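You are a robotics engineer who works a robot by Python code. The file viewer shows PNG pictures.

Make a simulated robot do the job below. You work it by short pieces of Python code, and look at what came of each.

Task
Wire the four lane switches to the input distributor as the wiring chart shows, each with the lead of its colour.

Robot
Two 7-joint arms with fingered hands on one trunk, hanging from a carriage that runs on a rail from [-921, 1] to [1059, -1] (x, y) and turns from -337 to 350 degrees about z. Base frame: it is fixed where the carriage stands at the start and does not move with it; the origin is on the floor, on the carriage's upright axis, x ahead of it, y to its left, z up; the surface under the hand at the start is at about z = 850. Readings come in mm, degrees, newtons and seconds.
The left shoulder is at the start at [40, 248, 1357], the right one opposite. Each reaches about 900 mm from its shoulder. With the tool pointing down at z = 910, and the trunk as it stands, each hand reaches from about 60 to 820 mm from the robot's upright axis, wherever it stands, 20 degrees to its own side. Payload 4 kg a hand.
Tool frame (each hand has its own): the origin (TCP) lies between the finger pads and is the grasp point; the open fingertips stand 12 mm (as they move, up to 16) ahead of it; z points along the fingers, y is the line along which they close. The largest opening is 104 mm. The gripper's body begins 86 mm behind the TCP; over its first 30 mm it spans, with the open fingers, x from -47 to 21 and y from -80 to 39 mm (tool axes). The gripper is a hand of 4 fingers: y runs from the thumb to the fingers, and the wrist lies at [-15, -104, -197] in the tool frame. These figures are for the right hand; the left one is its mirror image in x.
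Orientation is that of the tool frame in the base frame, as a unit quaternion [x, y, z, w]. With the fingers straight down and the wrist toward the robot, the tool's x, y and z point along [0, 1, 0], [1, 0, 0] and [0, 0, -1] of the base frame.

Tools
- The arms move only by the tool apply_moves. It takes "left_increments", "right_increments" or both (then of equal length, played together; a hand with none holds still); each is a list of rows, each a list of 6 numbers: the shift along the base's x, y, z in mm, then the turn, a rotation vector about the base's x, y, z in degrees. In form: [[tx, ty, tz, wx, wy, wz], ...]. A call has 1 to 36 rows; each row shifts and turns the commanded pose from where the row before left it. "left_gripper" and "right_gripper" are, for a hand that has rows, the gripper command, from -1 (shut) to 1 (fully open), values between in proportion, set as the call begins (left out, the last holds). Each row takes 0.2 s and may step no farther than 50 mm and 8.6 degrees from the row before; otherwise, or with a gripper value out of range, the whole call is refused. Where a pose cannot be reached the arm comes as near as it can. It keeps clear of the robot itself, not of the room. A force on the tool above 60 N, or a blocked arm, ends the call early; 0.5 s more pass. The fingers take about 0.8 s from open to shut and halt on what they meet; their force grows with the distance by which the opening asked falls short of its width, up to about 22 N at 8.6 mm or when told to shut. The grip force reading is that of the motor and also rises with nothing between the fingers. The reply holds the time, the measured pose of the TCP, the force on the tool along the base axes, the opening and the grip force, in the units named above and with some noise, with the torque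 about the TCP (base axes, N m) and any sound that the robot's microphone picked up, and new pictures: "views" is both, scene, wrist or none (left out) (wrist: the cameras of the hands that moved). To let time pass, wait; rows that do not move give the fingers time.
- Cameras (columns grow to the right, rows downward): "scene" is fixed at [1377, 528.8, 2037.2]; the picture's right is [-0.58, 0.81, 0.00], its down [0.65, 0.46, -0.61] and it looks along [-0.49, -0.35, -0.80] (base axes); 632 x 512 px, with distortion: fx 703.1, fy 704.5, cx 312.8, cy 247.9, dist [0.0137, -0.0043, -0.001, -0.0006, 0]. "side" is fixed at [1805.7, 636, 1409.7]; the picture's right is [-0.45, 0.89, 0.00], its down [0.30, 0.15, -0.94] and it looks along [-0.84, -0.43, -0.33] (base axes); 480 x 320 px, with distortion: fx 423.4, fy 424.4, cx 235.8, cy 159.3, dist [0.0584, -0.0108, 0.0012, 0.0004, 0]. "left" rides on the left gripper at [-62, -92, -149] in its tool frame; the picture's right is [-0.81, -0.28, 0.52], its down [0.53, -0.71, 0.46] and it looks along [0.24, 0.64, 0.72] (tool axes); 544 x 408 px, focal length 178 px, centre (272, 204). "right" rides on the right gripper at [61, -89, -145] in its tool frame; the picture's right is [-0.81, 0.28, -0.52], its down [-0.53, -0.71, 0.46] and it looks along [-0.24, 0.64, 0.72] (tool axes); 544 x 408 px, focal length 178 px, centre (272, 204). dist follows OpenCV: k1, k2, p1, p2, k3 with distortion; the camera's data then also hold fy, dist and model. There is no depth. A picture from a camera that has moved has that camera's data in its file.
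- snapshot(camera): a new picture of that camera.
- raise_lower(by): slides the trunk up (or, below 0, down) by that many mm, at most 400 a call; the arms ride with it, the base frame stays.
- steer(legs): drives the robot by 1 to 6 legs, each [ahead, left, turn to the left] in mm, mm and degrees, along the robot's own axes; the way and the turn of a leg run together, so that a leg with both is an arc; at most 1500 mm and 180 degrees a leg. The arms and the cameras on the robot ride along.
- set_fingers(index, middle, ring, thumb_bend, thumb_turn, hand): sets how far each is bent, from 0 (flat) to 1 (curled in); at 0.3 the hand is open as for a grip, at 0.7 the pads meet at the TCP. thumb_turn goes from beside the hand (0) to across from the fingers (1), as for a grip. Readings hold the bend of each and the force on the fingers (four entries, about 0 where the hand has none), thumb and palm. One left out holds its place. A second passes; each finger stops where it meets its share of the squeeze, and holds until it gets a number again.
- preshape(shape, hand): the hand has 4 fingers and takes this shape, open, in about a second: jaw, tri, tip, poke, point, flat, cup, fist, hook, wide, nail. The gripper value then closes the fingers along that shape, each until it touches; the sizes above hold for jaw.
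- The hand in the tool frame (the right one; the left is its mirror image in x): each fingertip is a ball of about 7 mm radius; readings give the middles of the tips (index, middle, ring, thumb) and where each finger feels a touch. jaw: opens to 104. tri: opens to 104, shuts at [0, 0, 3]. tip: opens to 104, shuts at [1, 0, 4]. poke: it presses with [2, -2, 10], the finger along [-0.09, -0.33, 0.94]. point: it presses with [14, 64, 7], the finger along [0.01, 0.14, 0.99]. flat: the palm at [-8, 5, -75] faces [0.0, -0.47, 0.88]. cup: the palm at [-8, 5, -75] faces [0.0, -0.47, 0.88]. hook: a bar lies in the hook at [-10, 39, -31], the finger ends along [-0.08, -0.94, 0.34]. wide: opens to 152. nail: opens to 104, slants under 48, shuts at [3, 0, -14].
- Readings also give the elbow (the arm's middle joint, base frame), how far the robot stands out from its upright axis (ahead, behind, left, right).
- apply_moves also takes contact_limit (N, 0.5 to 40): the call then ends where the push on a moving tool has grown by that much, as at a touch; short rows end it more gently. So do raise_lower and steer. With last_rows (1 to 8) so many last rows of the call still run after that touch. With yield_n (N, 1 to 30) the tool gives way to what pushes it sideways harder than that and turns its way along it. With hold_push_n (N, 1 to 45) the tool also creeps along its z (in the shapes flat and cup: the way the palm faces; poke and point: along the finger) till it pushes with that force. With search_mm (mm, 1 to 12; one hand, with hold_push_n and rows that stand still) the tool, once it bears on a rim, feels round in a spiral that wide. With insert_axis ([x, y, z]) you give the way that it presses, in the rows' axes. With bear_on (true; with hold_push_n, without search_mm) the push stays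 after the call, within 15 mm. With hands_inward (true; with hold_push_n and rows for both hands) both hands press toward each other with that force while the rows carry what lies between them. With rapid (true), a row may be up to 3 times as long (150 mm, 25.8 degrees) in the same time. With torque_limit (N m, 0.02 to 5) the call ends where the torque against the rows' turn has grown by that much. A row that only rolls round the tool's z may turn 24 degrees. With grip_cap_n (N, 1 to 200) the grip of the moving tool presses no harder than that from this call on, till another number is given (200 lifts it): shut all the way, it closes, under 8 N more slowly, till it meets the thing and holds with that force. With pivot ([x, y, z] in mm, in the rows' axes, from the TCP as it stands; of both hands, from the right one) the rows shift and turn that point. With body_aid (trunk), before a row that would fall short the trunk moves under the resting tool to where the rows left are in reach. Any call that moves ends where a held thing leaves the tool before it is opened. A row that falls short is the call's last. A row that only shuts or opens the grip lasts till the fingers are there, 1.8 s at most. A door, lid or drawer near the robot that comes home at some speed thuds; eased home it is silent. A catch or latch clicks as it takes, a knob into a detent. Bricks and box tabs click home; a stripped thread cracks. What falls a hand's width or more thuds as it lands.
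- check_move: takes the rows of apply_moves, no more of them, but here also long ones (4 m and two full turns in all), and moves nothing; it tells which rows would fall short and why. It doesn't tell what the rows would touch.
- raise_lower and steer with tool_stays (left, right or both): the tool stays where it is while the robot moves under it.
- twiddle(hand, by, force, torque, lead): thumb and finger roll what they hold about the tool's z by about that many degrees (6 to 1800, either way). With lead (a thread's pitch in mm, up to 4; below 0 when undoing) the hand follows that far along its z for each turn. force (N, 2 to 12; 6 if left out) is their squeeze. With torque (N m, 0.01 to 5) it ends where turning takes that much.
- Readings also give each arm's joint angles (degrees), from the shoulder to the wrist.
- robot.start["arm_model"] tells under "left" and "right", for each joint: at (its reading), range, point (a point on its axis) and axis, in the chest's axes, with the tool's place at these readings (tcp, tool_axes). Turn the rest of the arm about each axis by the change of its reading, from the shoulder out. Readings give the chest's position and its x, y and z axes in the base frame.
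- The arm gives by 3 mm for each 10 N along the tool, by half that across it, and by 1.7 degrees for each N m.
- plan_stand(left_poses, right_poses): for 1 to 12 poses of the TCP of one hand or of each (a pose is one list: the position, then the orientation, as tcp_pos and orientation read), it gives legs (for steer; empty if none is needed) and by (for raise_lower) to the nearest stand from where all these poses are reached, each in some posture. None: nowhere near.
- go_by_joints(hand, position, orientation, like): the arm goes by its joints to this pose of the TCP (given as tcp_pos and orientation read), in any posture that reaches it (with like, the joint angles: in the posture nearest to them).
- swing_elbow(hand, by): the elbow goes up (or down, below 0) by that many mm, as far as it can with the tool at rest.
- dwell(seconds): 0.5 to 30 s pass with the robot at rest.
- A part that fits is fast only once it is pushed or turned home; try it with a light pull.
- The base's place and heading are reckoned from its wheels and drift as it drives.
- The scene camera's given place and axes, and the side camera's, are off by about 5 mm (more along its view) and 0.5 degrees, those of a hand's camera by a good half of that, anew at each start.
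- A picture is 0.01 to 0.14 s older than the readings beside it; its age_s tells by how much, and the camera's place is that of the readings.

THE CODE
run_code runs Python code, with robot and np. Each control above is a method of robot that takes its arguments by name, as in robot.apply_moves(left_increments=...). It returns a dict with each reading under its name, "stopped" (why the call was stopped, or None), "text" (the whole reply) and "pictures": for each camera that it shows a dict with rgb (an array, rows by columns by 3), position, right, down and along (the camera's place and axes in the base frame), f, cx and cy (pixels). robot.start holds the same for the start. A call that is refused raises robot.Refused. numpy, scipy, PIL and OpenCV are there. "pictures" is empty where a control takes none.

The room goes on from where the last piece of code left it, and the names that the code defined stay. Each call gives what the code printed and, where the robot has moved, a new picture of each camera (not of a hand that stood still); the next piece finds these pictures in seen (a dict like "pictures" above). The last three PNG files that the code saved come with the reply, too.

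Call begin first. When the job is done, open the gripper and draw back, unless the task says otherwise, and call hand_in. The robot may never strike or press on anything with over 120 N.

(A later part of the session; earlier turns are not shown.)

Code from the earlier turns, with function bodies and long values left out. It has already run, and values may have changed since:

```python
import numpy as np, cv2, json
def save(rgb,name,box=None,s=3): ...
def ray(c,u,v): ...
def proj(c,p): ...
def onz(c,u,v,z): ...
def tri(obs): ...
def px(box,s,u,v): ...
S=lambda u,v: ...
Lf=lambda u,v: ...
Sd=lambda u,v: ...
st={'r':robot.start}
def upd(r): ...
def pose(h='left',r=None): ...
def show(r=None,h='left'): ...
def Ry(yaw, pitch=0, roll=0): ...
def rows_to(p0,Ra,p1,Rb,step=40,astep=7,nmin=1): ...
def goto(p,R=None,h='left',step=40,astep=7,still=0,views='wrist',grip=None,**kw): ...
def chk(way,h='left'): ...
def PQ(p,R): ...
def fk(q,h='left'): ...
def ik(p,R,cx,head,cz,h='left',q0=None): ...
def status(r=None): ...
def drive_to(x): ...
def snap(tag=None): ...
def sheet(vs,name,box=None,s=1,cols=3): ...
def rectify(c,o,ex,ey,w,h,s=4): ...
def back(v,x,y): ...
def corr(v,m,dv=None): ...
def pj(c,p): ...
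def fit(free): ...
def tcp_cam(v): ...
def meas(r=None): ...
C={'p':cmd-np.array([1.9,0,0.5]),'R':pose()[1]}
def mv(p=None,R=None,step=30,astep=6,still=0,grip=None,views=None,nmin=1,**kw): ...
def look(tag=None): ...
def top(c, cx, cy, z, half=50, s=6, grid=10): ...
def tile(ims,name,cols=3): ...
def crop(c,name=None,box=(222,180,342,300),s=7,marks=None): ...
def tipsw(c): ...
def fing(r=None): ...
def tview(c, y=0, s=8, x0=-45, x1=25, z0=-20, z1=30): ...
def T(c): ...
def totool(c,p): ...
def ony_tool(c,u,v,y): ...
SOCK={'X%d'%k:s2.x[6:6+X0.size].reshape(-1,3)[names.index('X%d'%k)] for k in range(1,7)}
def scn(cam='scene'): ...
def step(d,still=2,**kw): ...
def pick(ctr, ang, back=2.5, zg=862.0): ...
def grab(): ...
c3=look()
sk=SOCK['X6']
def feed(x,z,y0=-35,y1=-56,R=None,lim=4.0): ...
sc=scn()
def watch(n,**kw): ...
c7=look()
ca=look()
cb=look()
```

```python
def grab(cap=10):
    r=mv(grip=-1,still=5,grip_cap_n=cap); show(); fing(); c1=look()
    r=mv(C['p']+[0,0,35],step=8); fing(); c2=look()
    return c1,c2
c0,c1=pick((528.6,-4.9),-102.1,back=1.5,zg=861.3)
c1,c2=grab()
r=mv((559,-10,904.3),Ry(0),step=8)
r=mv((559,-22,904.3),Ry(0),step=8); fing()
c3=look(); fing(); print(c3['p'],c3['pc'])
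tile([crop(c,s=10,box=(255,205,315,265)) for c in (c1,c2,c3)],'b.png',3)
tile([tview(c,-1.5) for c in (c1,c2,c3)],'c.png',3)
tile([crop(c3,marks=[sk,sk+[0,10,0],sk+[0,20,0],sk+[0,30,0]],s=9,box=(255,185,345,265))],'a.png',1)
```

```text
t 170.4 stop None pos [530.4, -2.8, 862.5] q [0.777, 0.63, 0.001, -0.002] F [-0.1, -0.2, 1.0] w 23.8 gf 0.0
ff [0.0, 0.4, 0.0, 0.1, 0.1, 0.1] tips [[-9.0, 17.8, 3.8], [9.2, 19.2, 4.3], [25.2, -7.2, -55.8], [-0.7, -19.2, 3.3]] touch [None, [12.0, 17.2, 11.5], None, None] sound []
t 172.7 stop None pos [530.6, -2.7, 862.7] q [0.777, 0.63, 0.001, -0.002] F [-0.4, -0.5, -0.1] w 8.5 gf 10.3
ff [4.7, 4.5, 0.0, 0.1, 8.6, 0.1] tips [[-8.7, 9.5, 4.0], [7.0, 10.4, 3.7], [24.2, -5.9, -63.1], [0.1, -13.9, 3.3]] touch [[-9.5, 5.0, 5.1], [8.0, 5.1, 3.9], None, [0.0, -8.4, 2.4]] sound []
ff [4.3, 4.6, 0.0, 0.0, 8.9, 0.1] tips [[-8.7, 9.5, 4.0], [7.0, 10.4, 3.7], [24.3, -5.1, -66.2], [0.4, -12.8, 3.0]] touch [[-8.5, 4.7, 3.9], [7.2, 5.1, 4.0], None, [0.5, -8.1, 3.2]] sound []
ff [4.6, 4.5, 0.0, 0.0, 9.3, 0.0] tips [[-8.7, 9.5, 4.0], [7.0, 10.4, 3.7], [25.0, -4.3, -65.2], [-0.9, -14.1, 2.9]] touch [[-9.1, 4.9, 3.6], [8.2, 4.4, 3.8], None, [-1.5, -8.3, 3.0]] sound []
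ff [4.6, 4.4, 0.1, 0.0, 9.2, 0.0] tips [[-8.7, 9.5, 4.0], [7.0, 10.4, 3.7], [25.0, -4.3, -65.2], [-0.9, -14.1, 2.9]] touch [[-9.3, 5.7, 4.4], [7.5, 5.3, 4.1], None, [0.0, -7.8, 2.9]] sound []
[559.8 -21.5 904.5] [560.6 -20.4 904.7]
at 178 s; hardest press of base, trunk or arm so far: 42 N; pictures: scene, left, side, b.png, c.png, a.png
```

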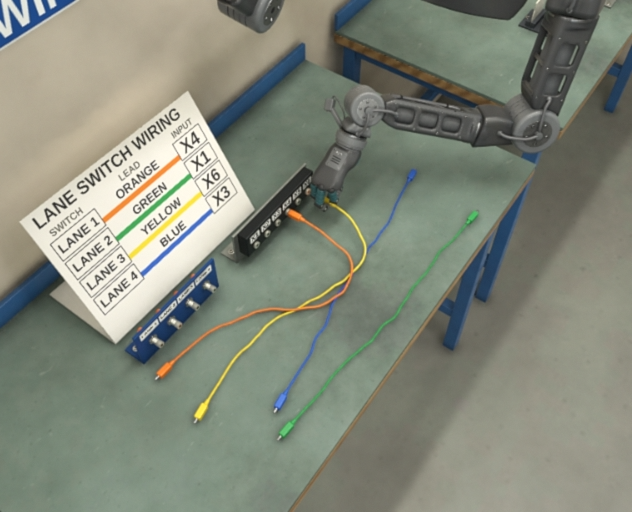

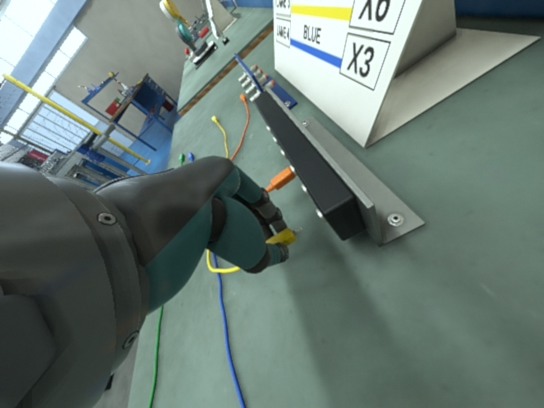

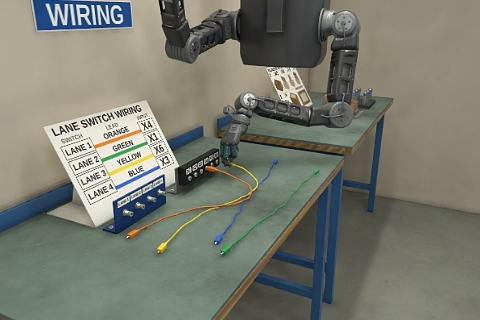

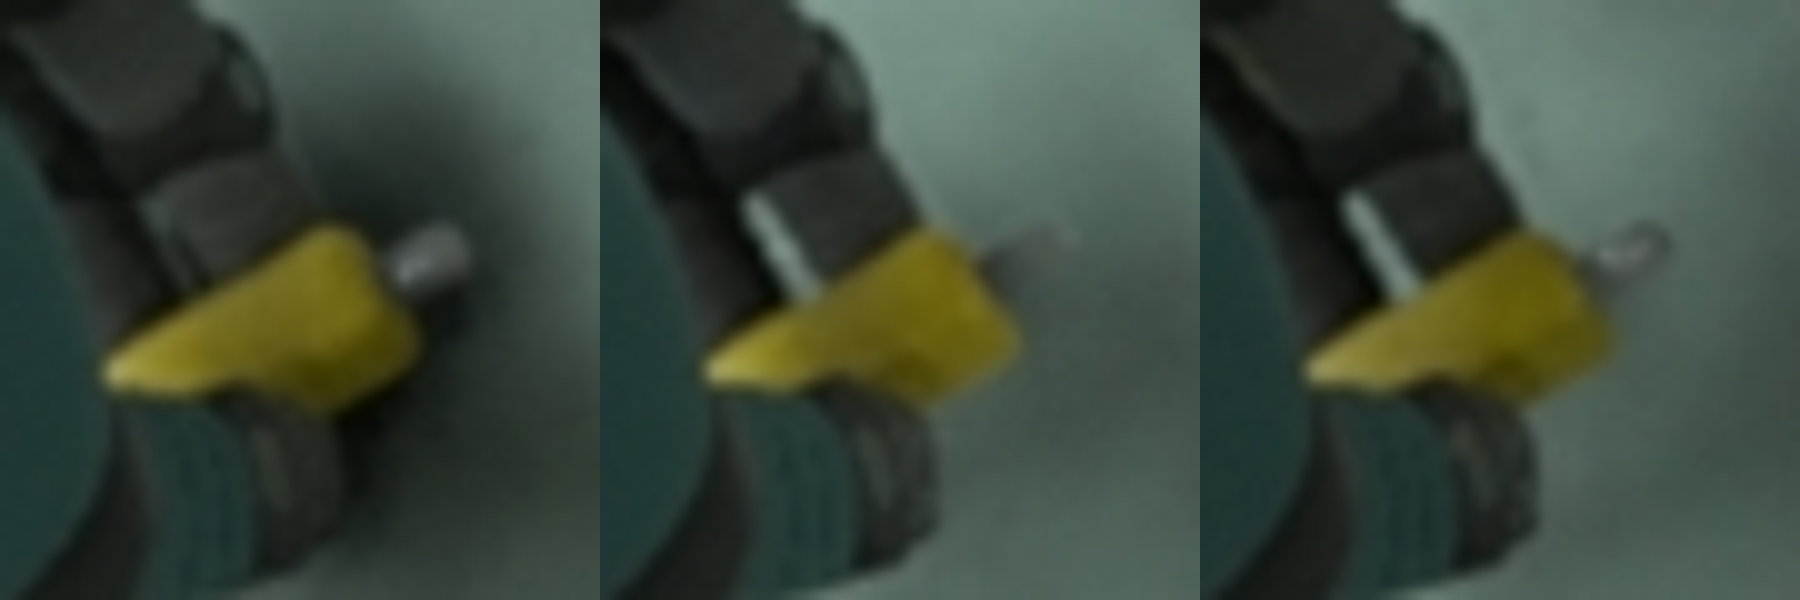

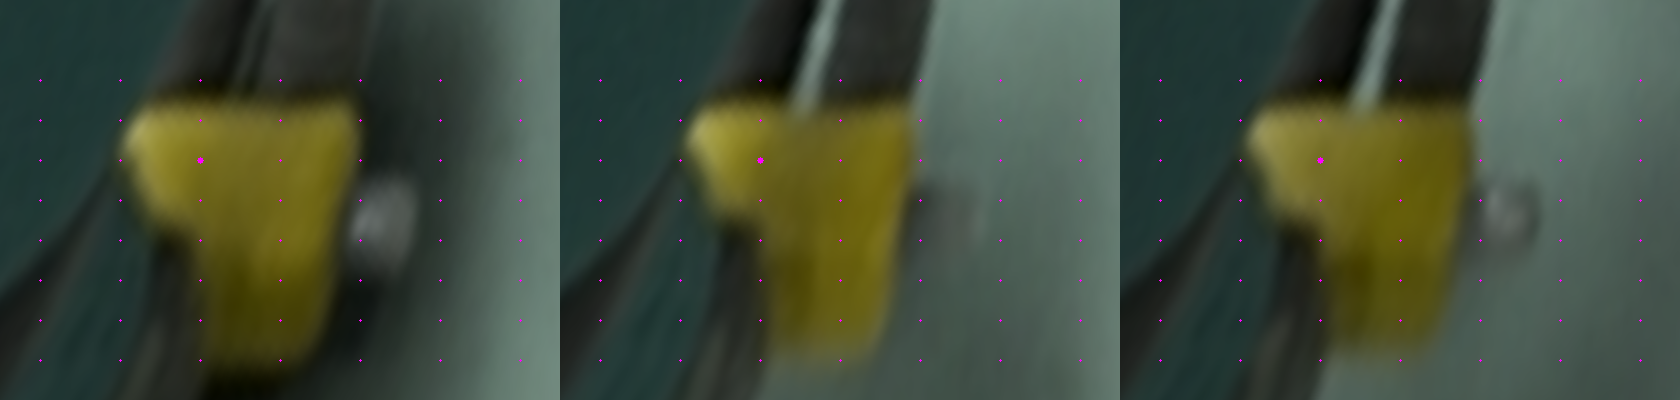

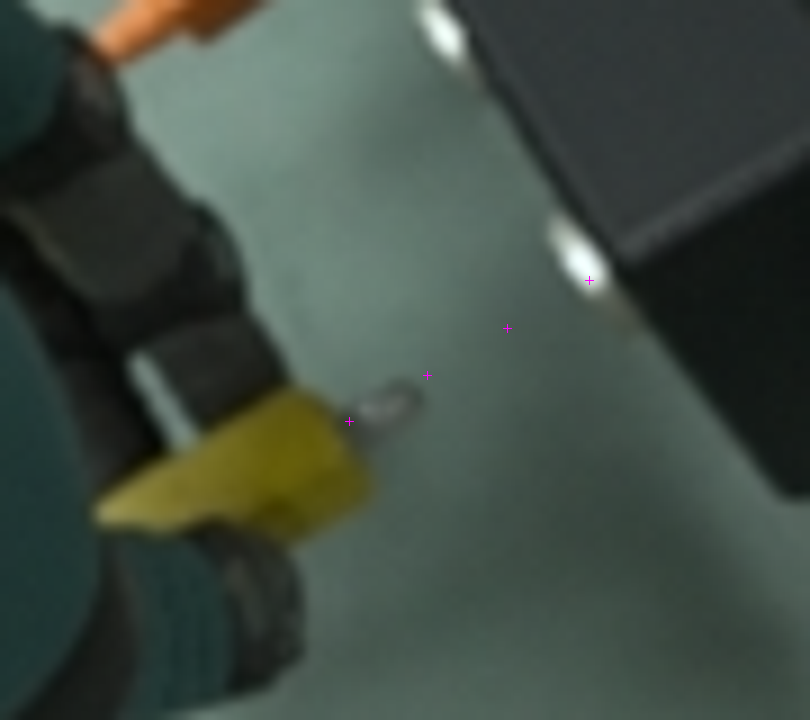

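```python
r=feed(559.4,905.0,y0=-37,lim=3.0)
c6=look(); print(c6['p'],c6['pc'])
tile([crop(c,s=8,box=(255,190,335,270),marks=[sk]) for c in (c3,c6)],'a.png',2)
```

```text
STOPPED stopped in row 11 (left hand): the force on the tool changed by as much as was asked; the commanded pose now lies on the row's line, as far along as the tool got
t 181.4 stop stopped in row 11 (left hand): the force on the tool changed by as much as was asked; the commanded pose now lies on the row's line, as far along as the tool got pos [560.7, -44.8, 904.0] q [0.708, 0.706, -0.002, -0.002] F [0.1, 0.8, 0.1] w 7.6 gf 9.7
ff [4.8, 4.5, 0.0, 0.1, 9.0, 0.1] tips [[-8.7, 9.5, 4.0], [7.0, 10.4, 3.7], [25.0, -4.3, -65.2], [-0.9, -14.1, 2.9]] touch [[-9.1, 5.4, 3.5], [8.4, 5.2, 3.9], None, [0.3, -8.2, 2.8]] sound []
[560.2 -44.7 904. ] [560.9 -44.1 904.7]
at 182 s; hardest press of base, trunk or arm so far: 42 N; pictures: scene, left, side, a.png
```

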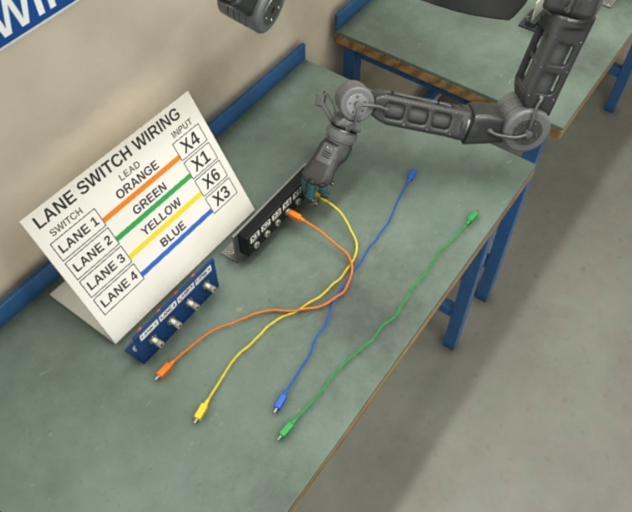

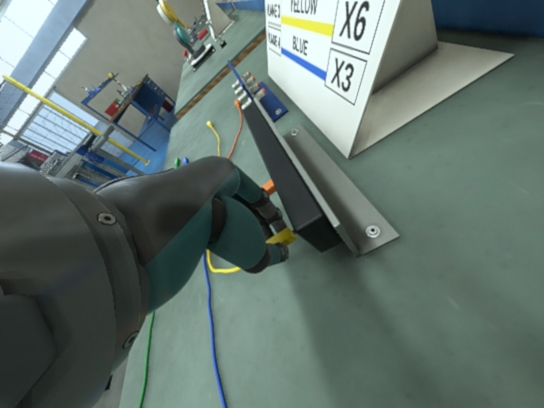

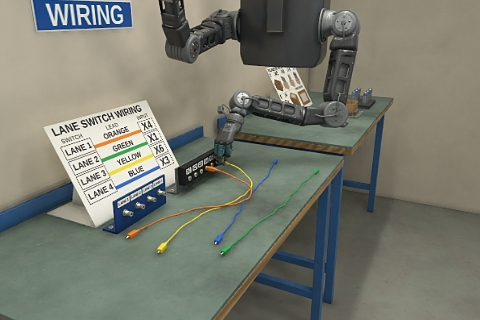

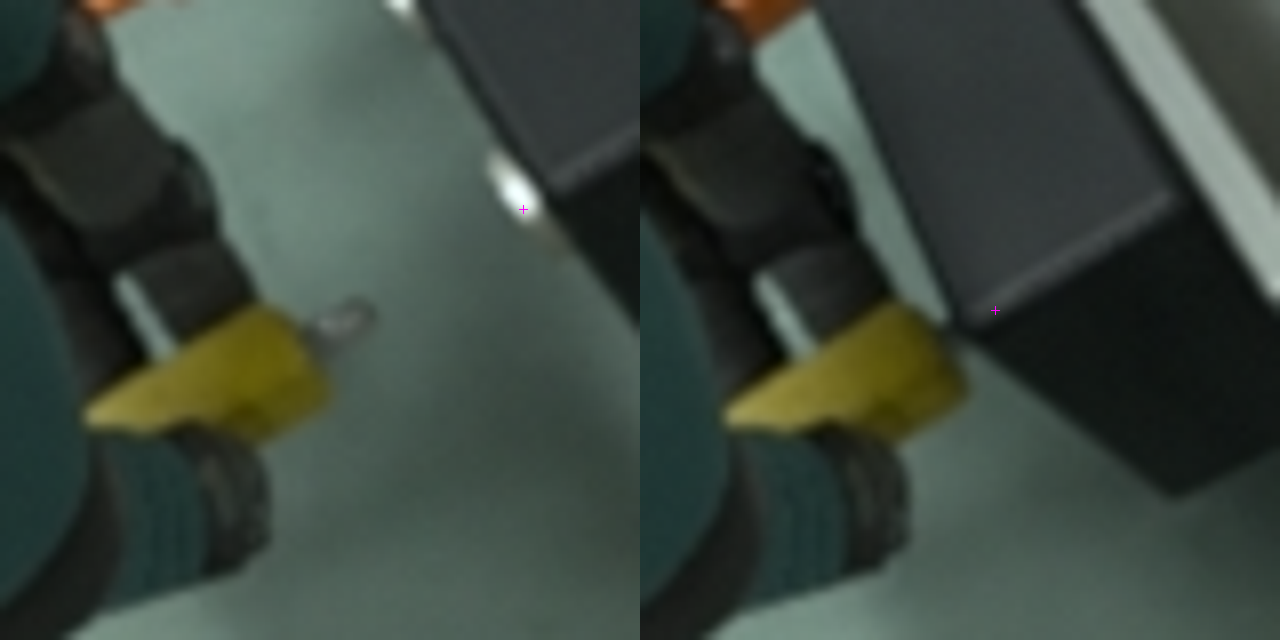

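```python
def push(maxF=15,n=14,cap=20,dy=1.3):
    snapd=False; capd=False
    for i in range(n):
        F=np.array(st['r'].get('left_mean force',st['r']['left_force']))
        kw={}
        if F[1]>3.5 and not capd: kw['grip_cap_n']=cap; capd=True
        d=[float(np.clip(0.2*F[0],-.4,.4)),-dy,float(np.clip(0.2*F[2],-.4,.4))]
        r=step(d,**kw)
        if 'heard' in r['text']: snapd=True; break
        if r['stopped'] or r['left_mean force'][1]>maxF: break
    return snapd
print(push(maxF=7,n=5))
c6=look(); fing(); print(c6['p'],c6['pc'])
tile([crop(c,s=8,box=(255,190,335,270),marks=[sk]) for c in (c3,c6)],'a.png',2)
```

```text
pos [560.0, -43.9, 906.1] F [0.69, 2.36, 0.18] tq [-0.01, -0.02, 0.04] ff [5.2, 4.6] 9.1 []
pos [561.1, -44.9, 905.1] F [0.16, 3.46, 0.33] tq [0.0, 0.0, -0.01] ff [4.4, 4.9] 9.3 []
pos [561.3, -44.6, 905.0] F [0.68, 4.21, -0.08] tq [0.0, 0.01, 0.02] ff [4.8, 4.9] 9.5 []
pos [561.2, -46.5, 905.3] F [-0.49, 5.12, 0.01] tq [0.02, 0.0, -0.03] ff [8.5, 9.9] 18.5 []
pos [561.0, -47.9, 906.1] F [0.24, 6.15, 0.06] tq [0.05, -0.03, 0.02] ff [9.3, 9.6] 18.7 []
False
ff [8.6, 11.2, 0.1, 0.0, 19.1, 0.1] tips [[-8.7, 9.5, 4.0], [7.0, 10.2, 4.1], [25.0, -4.3, -65.2], [0.2, -11.6, 3.2]] touch [[-9.3, 4.4, 3.4], [7.2, 5.3, 4.0], None, [-0.3, -7.9, 3.4]] sound []
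[561.1 -47.8 906.2] [561.6 -47.1 905.9]
at 186 s; hardest press of base, trunk or arm so far: 42 N; pictures: scene, side, a.png
```

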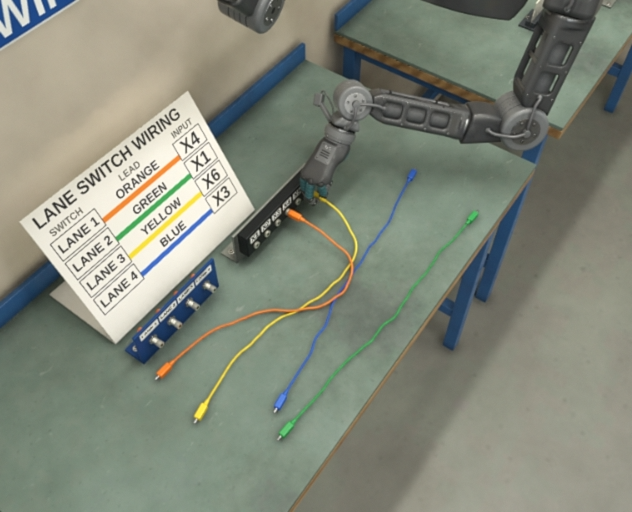

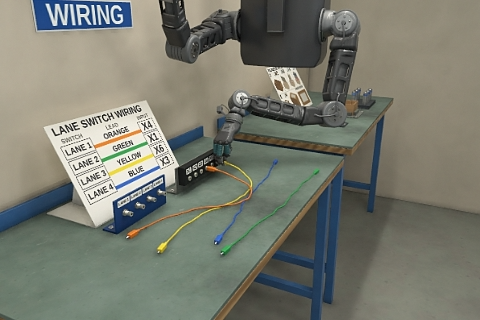

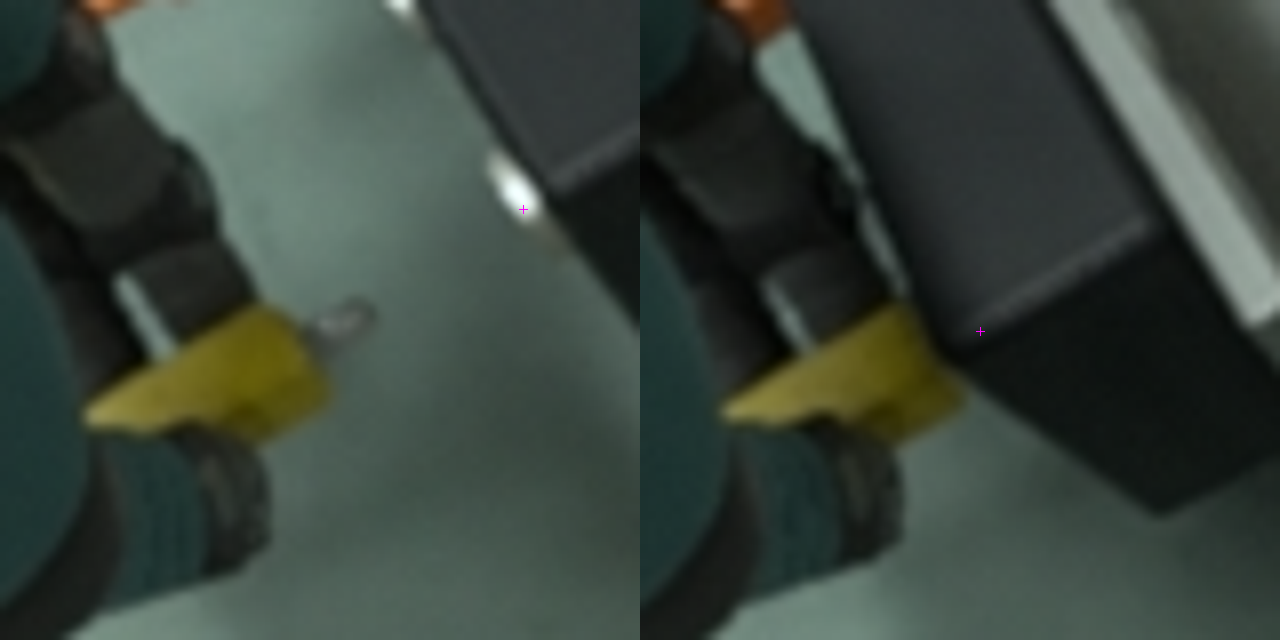

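```python
ok=push(maxF=14.5,n=10,cap=22); print(ok)
if ok: r=step([0,-1.3,0])
fing()
```

```text
pos [559.9, -49.0, 907.3] F [-0.55, 7.27, 1.11] tq [0.04, 0.02, -0.02] ff [11.5, 10.4] 21.8 []
pos [561.4, -49.8, 905.3] F [0.04, 7.93, 0.53] tq [0.05, 0.01, 0.01] ff [11.1, 10.9] 22.7 []
pos [561.6, -49.5, 904.9] F [0.28, 8.82, 1.02] tq [0.03, 0.02, -0.01] ff [10.8, 10.4] 21.3 []
pos [561.8, -50.1, 906.7] F [0.39, 10.17, 0.72] tq [0.03, -0.04, -0.02] ff [10.0, 14.1] 23.4 []
pos [561.9, -53.1, 906.1] F [-0.88, 10.38, 0.44] tq [0.01, -0.01, -0.02] ff [8.8, 13.2] 22.7 ['heard: snap']
True
pos [561.6, -53.6, 906.0] F [-1.27, 8.67, 1.64] tq [-0.01, -0.02, -0.06] ff [8.8, 13.0] 22.6 []
ff [8.8, 13.0, 0.0, 0.0, 22.6, 0.1] tips [[-9.0, 9.3, 3.7], [5.0, 8.1, 4.7], [25.0, -4.3, -65.2], [-1.3, -13.0, 3.0]] touch [[-9.2, 5.8, 4.0], [4.6, 3.9, 3.9], None, [-1.3, -9.1, 2.6]] sound []
at 191 s; hardest press of base, trunk or arm so far: 42 N; pictures: scene, left, side
```

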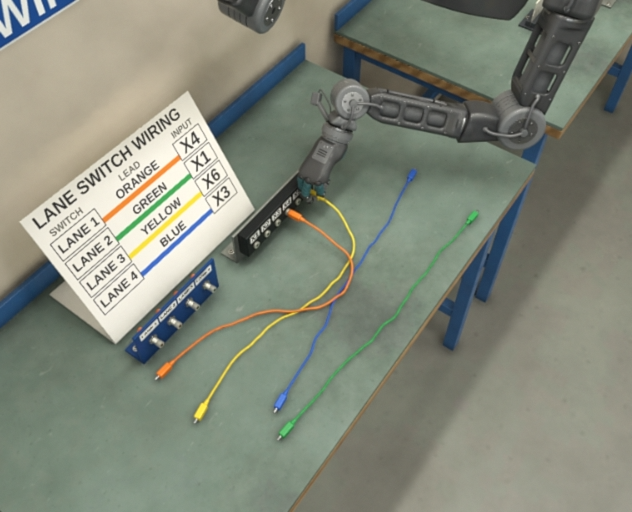

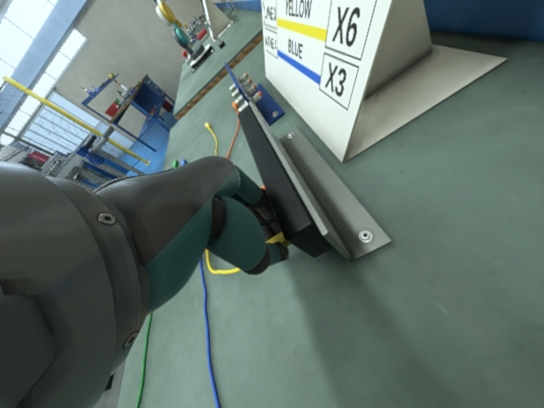

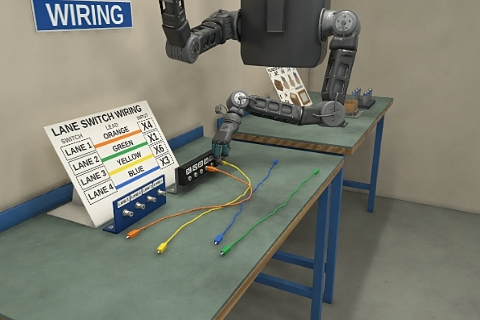

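```python
def release(g=-0.58):
    r=step([0,-1.0,0])
    for i in range(10):
        F=r['left_mean force']
        r=step([0,2.0 if F[1]>3 else 1.5,0],**({'grip_cap_n':14} if F[1]<7 else {}))
        if r['left_mean force'][1]<-1.5: break
    r=step([0,-1.6,0])
    r=step([0,0,0],still=3,left_gripper=g); fing()
    p=C['p'].copy()
    r=mv(p+[0,4,12],step=3,contact_limit=4); show()
    if not r['stopped']: r=mv(p+[0,20,50],step=10); show()
release()
r=mv((610,45,945),Ry(-10)); ca=look()
r=mv((480,60,940),Ry(-70))
r=mv((400,30,895),Ry(-85)); cb=look()
r=mv((410,100,920),Ry(-85))
r=mv((430,200,895),Ry(-85)); cc=look()
tile([top(ca,575,-50,899,45,6),top(cb,345,70,856,45,6),top(cc,375,240,856,45,6)],'a.png',3)
status()
```

```text
pos [560.5, -54.4, 904.4] F [-0.67, 9.44, 2.02] tq [-0.04, 0.01, -0.16] ff [10.8, 10.6] 22.3 []
pos [561.9, -54.7, 906.0] F [-0.45, 7.88, 1.86] tq [0.01, -0.01, -0.11] ff [10.6, 9.6] 20.8 []
pos [561.8, -54.3, 906.0] F [-0.21, 5.58, 0.84] tq [-0.01, 0.0, -0.06] ff [11.8, 9.6] 21.5 []
pos [560.8, -52.4, 906.3] F [0.62, 3.07, -0.02] tq [0.01, -0.03, -0.01] ff [7.6, 7.7] 14.6 []
pos [560.8, -52.1, 906.3] F [0.23, 1.04, -0.81] tq [0.03, 0.02, -0.02] ff [6.8, 7.6] 13.8 []
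pos [559.7, -51.8, 905.0] F [0.11, -2.16, -0.3] tq [-0.01, 0.01, -0.05] ff [6.1, 6.9] 13.4 []
pos [560.5, -52.8, 905.5] F [-0.17, -1.26, 0.21] tq [0.01, 0.02, 0.02] ff [7.0, 6.9] 13.9 []
pos [560.7, -52.9, 905.7] F [-0.23, -0.48, -0.02] tq [0.0, 0.04, -0.02] ff [0.1, 0.1] 0.0 []
ff [0.1, 0.1, 0.1, 0.1, 0.0, 0.0] tips [[-9.2, 17.7, 3.8], [9.3, 19.3, 4.1], [25.0, -7.0, -56.2], [0.6, -19.9, 2.9]] touch None sound []
t 200.9 stop None pos [561.1, -48.3, 918.4] q [0.708, 0.706, 0.0, -0.002] F [0.3, 0.0, -0.4] w 22.6 gf 0.0
t 202.3 stop None pos [559.8, -32.1, 956.3] q [0.708, 0.706, 0.0, -0.002] F [0.2, 0.0, 0.9] w 22.6 gf 0.0
base [137.3, -0.5, 5.0] chest [135.4, 0.0, 1352.1] out [806.0, 94.0, 607.0, 319.0] Relb [517.2, -226.5, 1290.0] Lelb [190.4, 535.4, 1199.3] q [16.4, 63.9, -54.8, 120.8, 77.5, -48.4, -51.9]
at 211 s; hardest press of base, trunk or arm so far: 42 N; pictures: scene, left, side, a.png
```

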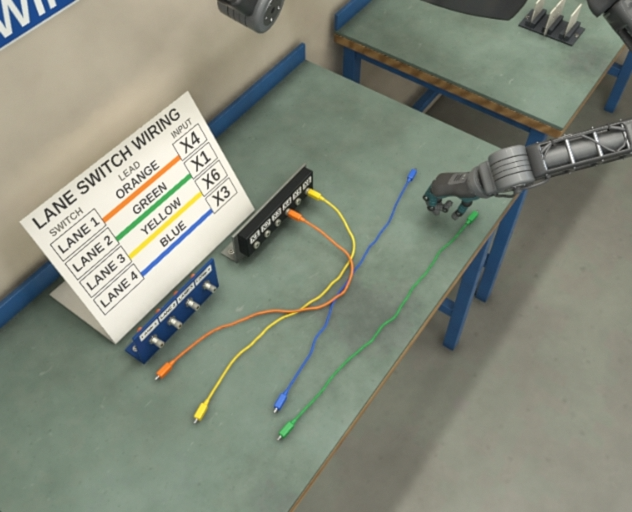

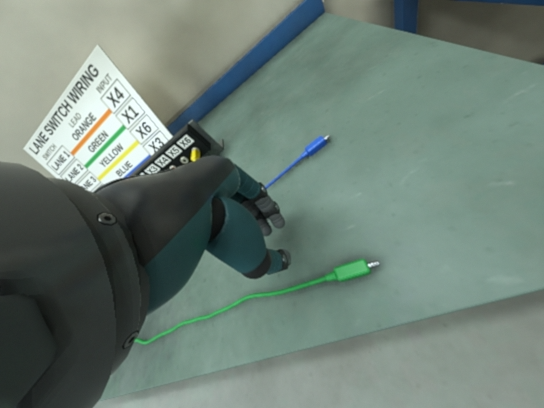

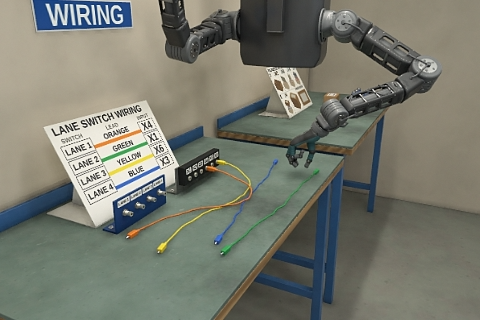

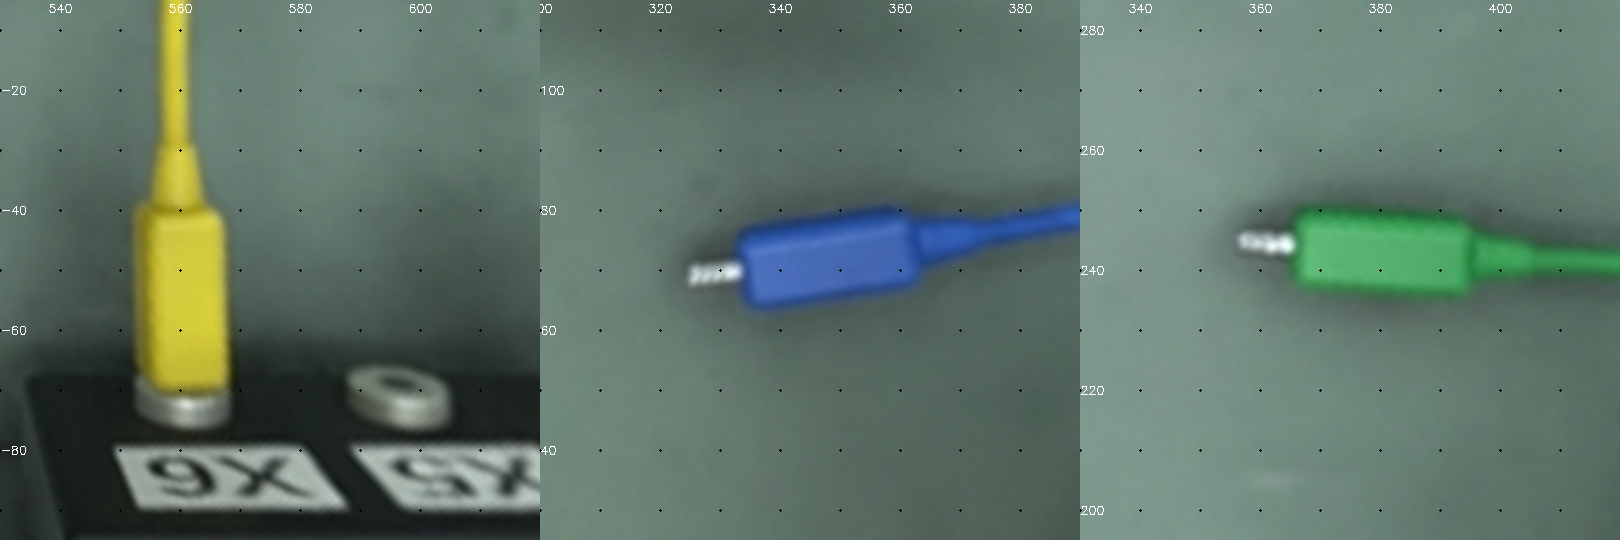

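```python
mv((360,100,910),Ry(-85))
c0,c1=pick((348.1,72.0),188.5,back=1.5,zg=861.3)
c1,c2=grab()
tile([crop(c,s=10,box=(255,205,315,265)) for c in (c0,c1,c2)],'b.png',3)
mv((380,110,940),Ry(-70),step=15)
r=mv((470,140,960),Ry(-35),step=15,astep=5); fing()
```

```text
t 216.3 stop None pos [350.6, 71.8, 862.6] q [0.997, 0.076, 0.004, -0.002] F [0.2, 0.3, 0.1] w 22.6 gf 0.0
ff [0.1, 0.1, 0.0, 0.0, 0.0, 0.0] tips [[-9.2, 17.7, 3.8], [9.3, 19.3, 4.1], [25.0, -7.0, -56.2], [0.0, -19.1, 3.2]] touch None sound []
t 218.6 stop None pos [350.5, 72.0, 862.4] q [0.997, 0.076, 0.004, -0.002] F [0.4, -0.2, -1.0] w 8.9 gf 10.0
ff [4.7, 4.4, 0.0, 0.0, 9.0, 0.0] tips [[-8.8, 9.9, 3.8], [8.4, 10.9, 4.0], [24.5, -6.3, -62.5], [0.2, -13.1, 3.1]] touch [[-10.2, 4.4, 4.0], [8.0, 6.1, 4.5], None, [0.3, -8.5, 3.3]] sound []
ff [4.7, 4.3, 0.0, 0.1, 9.0, 0.0] tips [[-8.3, 9.8, 4.6], [8.5, 9.4, 4.2], [24.9, -5.1, -66.0], [0.2, -13.1, 3.1]] touch [[-7.7, 5.1, 3.7], [7.3, 5.1, 3.6], None, [0.5, -7.4, 3.6]] sound []
ff [4.5, 4.4, 0.0, 0.0, 9.0, 0.0] tips [[-8.3, 9.8, 4.6], [8.5, 9.4, 4.2], [24.9, -5.1, -66.0], [0.2, -13.1, 3.1]] touch [[-7.6, 5.4, 3.5], [7.8, 5.4, 3.6], None, [0.0, -7.2, 2.6]] sound []
at 225 s; hardest press of base, trunk or arm so far: 42 N; pictures: scene, left, side, b.png
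```

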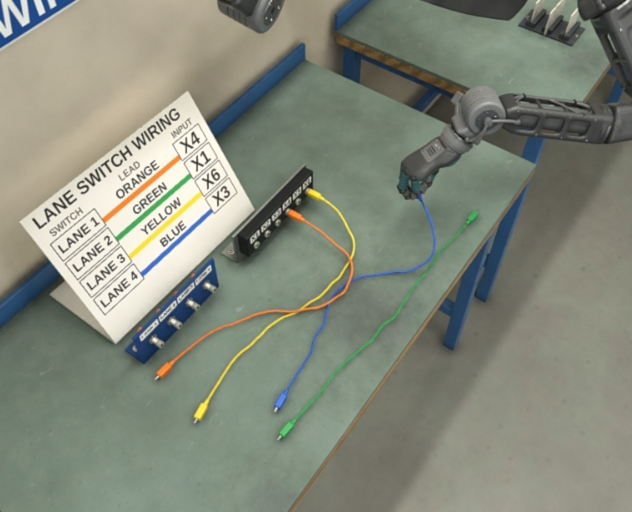

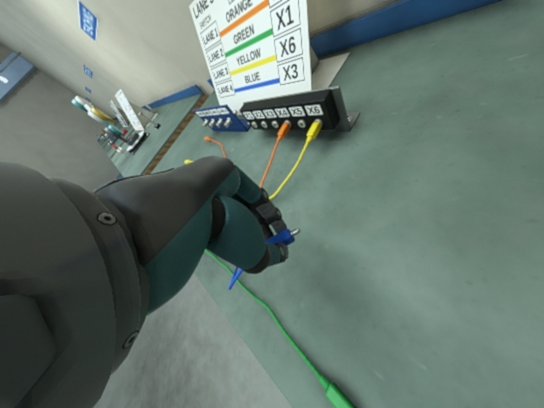

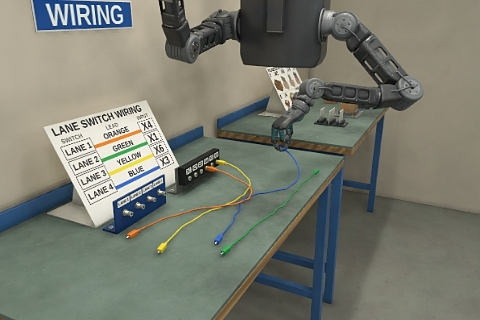

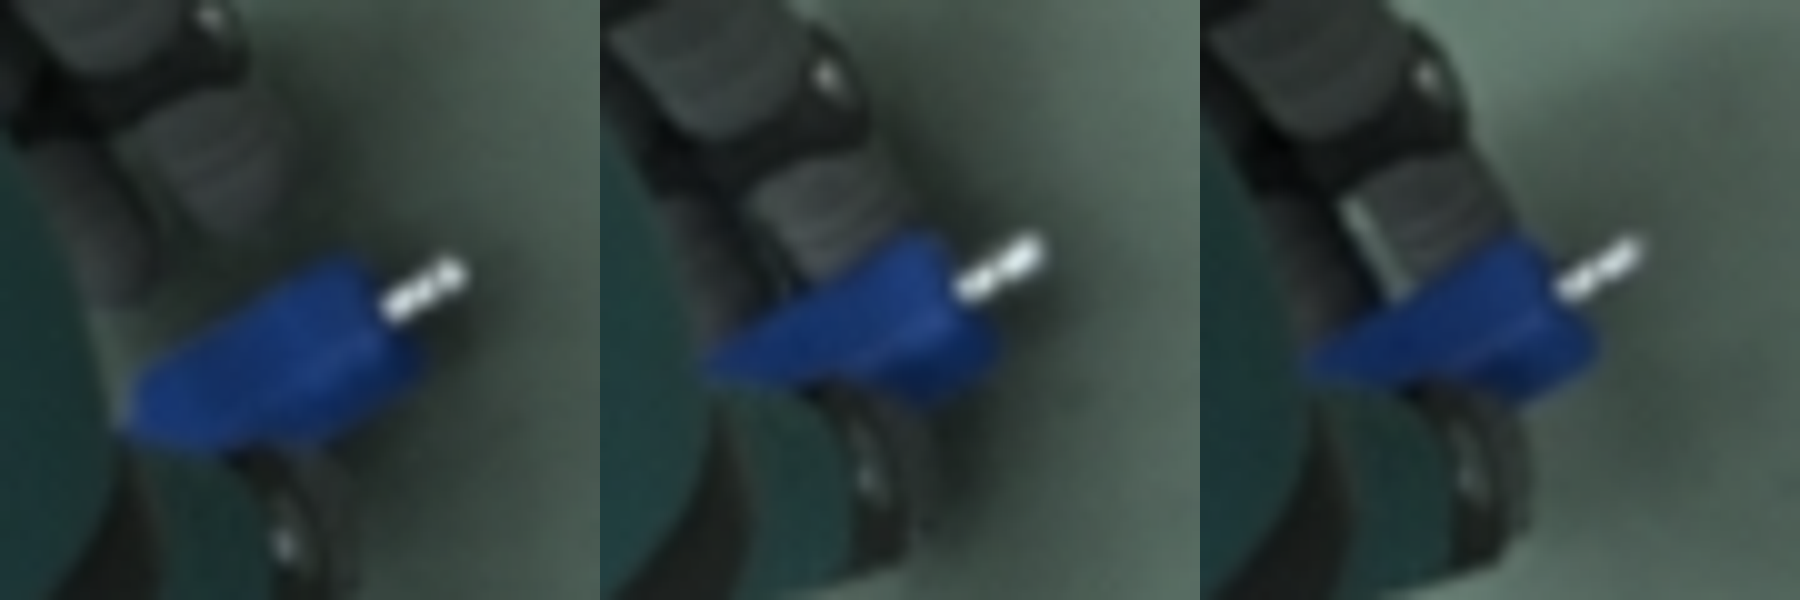

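```python
sk=SOCK['X3']
mv((590,90,965),Ry(-10),step=15,astep=5)
mv((667,30,945),Ry(0),step=15,astep=5)
mv((667,-10,920),Ry(0),step=10)
r=mv((667,-22,905.5),Ry(0),step=6,contact_limit=5); show(); fing()
c3=look(); fing(); print(c3['p'],c3['pc'])
tile([tview(c,-1.5) for c in (c1,c2,c3)],'c.png',3)
tile([crop(c3,marks=[sk,sk+[0,10,0],sk+[0,20,0],sk+[0,30,0]],s=8,box=(245,185,355,300))],'a.png',1)
```

```text
t 231.6 stop None pos [667.1, -20.5, 906.3] q [0.706, 0.709, 0.0, -0.001] F [-0.7, -0.9, -0.4] w 8.6 gf 9.8
ff [4.8, 4.2, 0.0, 0.0, 8.9, 0.0] tips [[-8.3, 9.8, 4.6], [8.5, 9.4, 4.2], [24.9, -5.1, -66.0], [0.2, -13.1, 3.1]] touch [[-8.5, 5.3, 3.7], [8.0, 4.6, 3.9], None, [0.0, -8.0, 2.4]] sound []
ff [4.7, 4.2, 0.1, 0.1, 8.9, 0.1] tips [[-8.3, 9.8, 4.6], [8.5, 9.4, 4.2], [24.9, -5.1, -66.0], [0.2, -13.1, 3.1]] touch [[-8.4, 5.1, 3.4], [7.9, 5.5, 4.1], None, [0.1, -8.6, 4.2]] sound []
[667.1 -20.6 906.5] [667.9 -21.7 907.1]
at 232 s; hardest press of base, trunk or arm so far: 42 N; pictures: scene, left, side, c.png, a.png
```

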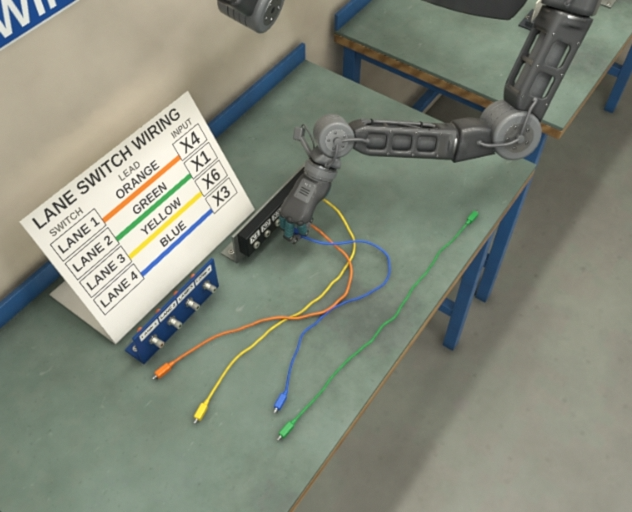

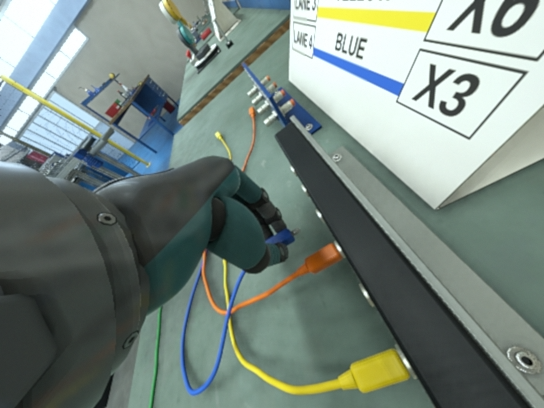

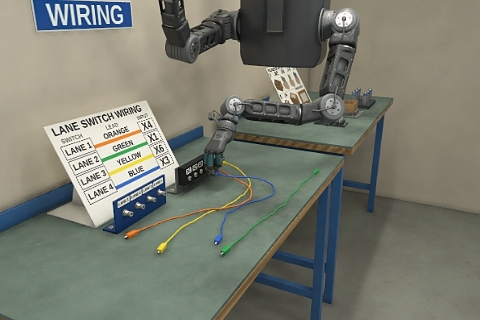

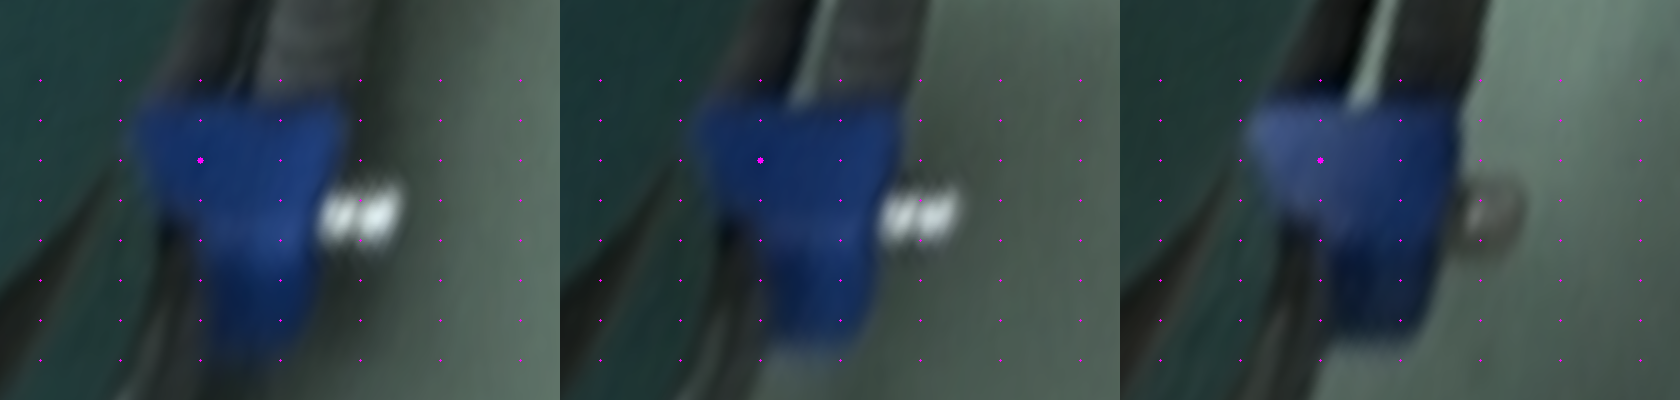

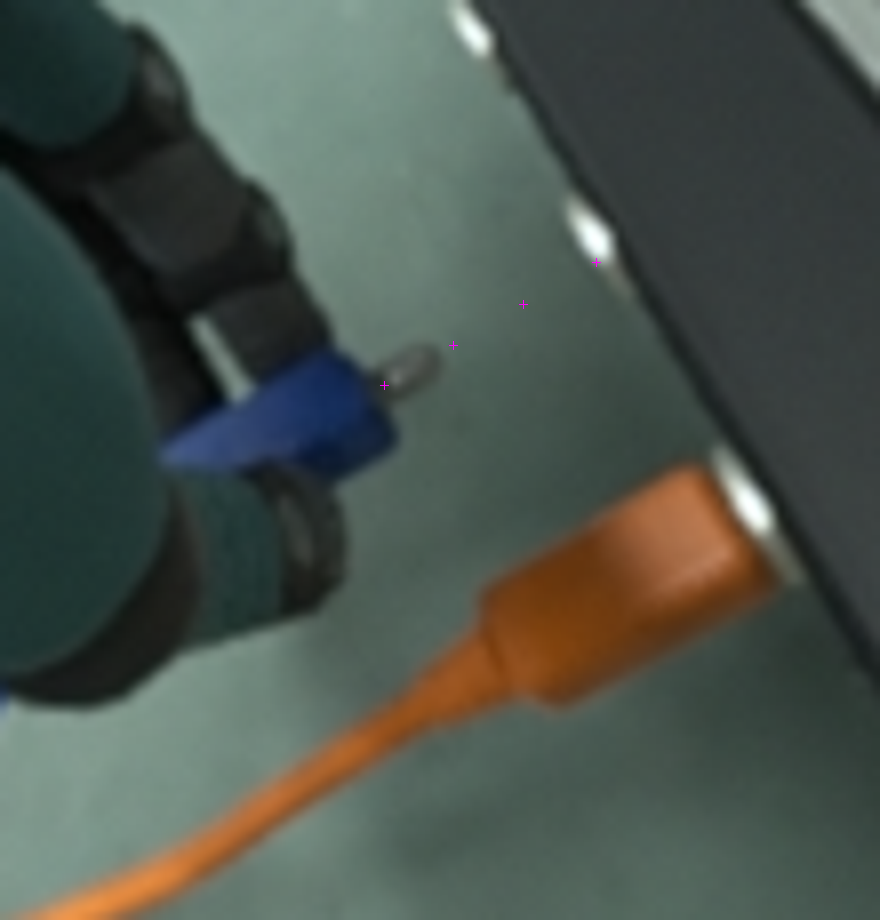

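```python
r=feed(667.6,905.2,y0=-38,y1=-58,lim=3.0)
c6=look(); print(c6['p'],c6['pc'])
tile([crop(c,s=8,box=(255,190,335,270),marks=[sk]) for c in (c3,c6)],'a.png',2)
```

```text
STOPPED stopped in row 11 (left hand): the force on the tool changed by as much as was asked; the commanded pose now lies on the row's line, as far along as the tool got
t 236.2 stop stopped in row 11 (left hand): the force on the tool changed by as much as was asked; the commanded pose now lies on the row's line, as far along as the tool got pos [667.8, -47.2, 906.9] q [0.705, 0.709, 0.001, 0.0] F [1.8, 1.4, -1.1] w 8.4 gf 9.9
ff [5.6, 4.2, 0.1, 0.1, 8.6, 0.0] tips [[-9.3, 10.0, 3.5], [9.4, 9.7, 4.3], [24.9, -5.1, -66.0], [0.2, -13.1, 3.1]] touch [[-9.0, 6.3, 3.9], [8.8, 4.2, 4.0], None, [-0.1, -8.7, 2.5]] sound []
[667.7 -47.1 906.9] [668.4 -46.4 906.9]
at 237 s; hardest press of base, trunk or arm so far: 42 N; pictures: scene, left, side, a.png
```

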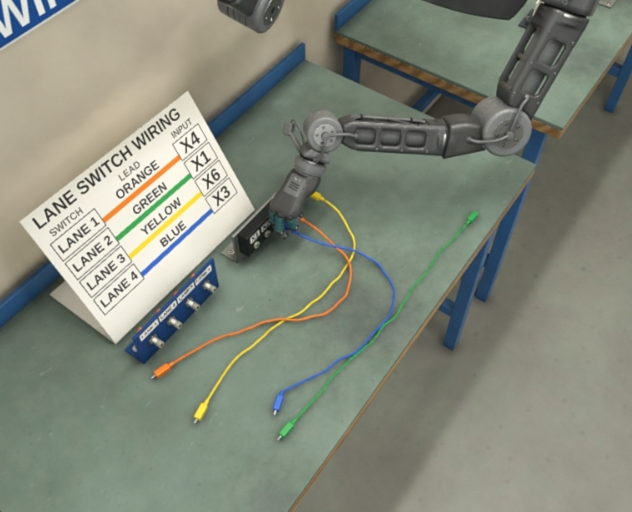

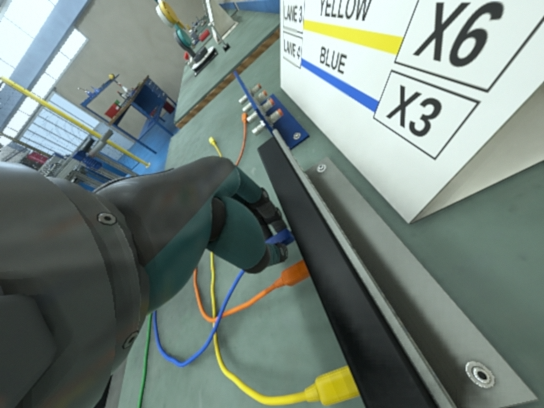

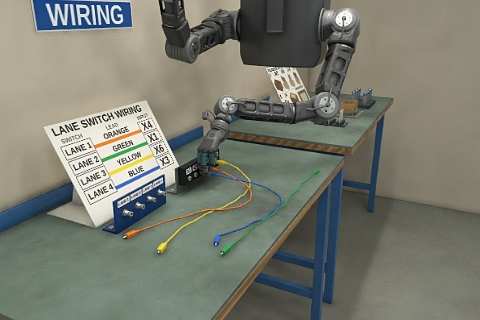

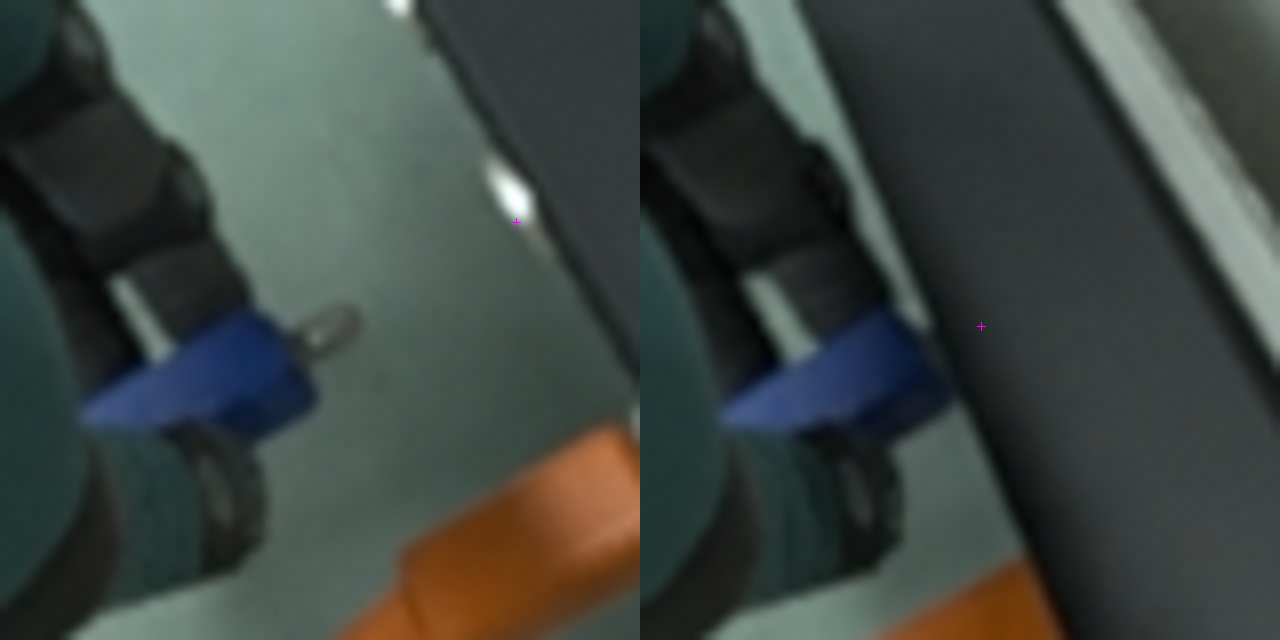

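```python
step([0.6,0,-0.3])
ok=push(maxF=14.5,n=14,cap=22); print(ok)
if ok: r=step([0,-1.3,0])
fing()
```

```text
pos [667.9, -47.4, 906.8] F [1.04, 1.79, -0.24] tq [0.01, -0.02, 0.0] ff [5.8, 4.2] 8.7 []
pos [668.2, -47.5, 906.7] F [0.84, 2.56, 0.12] tq [0.01, 0.0, 0.05] ff [5.6, 4.4] 8.7 []
pos [668.9, -48.2, 906.8] F [0.81, 3.99, -0.55] tq [0.0, -0.03, 0.01] ff [5.1, 4.4] 8.8 []
pos [669.2, -48.4, 904.9] F [-0.34, 4.88, 0.48] tq [0.03, -0.02, 0.04] ff [10.3, 8.7] 19.5 []
pos [669.0, -48.9, 904.8] F [0.15, 4.76, 0.0] tq [0.02, 0.01, -0.01] ff [11.2, 9.4] 20.7 []
pos [668.3, -50.1, 905.6] F [0.09, 5.8, 0.39] tq [0.0, 0.02, 0.03] ff [10.7, 9.8] 20.8 []
pos [668.0, -50.3, 906.1] F [0.57, 6.6, 0.07] tq [0.03, 0.01, 0.0] ff [10.6, 9.7] 19.9 []
pos [668.7, -50.7, 905.1] F [0.49, 8.16, 1.05] tq [-0.03, -0.03, -0.01] ff [10.0, 10.2] 21.0 []
pos [668.5, -51.2, 905.4] F [0.49, 8.68, 1.01] tq [0.06, -0.03, -0.06] ff [10.3, 10.2] 20.8 []
pos [669.8, -51.9, 904.6] F [0.12, 9.58, 0.79] tq [0.02, -0.01, 0.0] ff [9.8, 10.6] 21.1 []
pos [669.8, -52.4, 905.1] F [-0.47, 11.0, 0.64] tq [0.03, 0.0, 0.0] ff [9.7, 10.7] 21.2 []
pos [669.7, -52.9, 905.2] F [-0.09, 11.51, 0.95] tq [0.03, 0.02, -0.01] ff [9.6, 10.6] 21.1 []
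pos [669.1, -54.6, 905.7] F [-0.86, 9.06, 0.45] tq [0.1, 0.01, -0.02] ff [10.3, 9.6] 20.4 ['heard: snap']
True
pos [669.2, -54.7, 905.5] F [-0.86, 12.25, 1.23] tq [0.01, -0.01, 0.03] ff [11.0, 9.6] 20.7 []
ff [11.0, 9.6, 0.1, 0.0, 20.7, 0.0] tips [[-8.2, 9.7, 4.9], [9.7, 9.8, 3.6], [24.9, -5.1, -66.0], [0.9, -13.2, 3.2]] touch [[-7.9, 5.6, 3.4], [9.3, 5.1, 3.7], None, [0.8, -7.3, 2.8]] sound []
at 247 s; hardest press of base, trunk or arm so far: 42 N; pictures: scene, left, side
```

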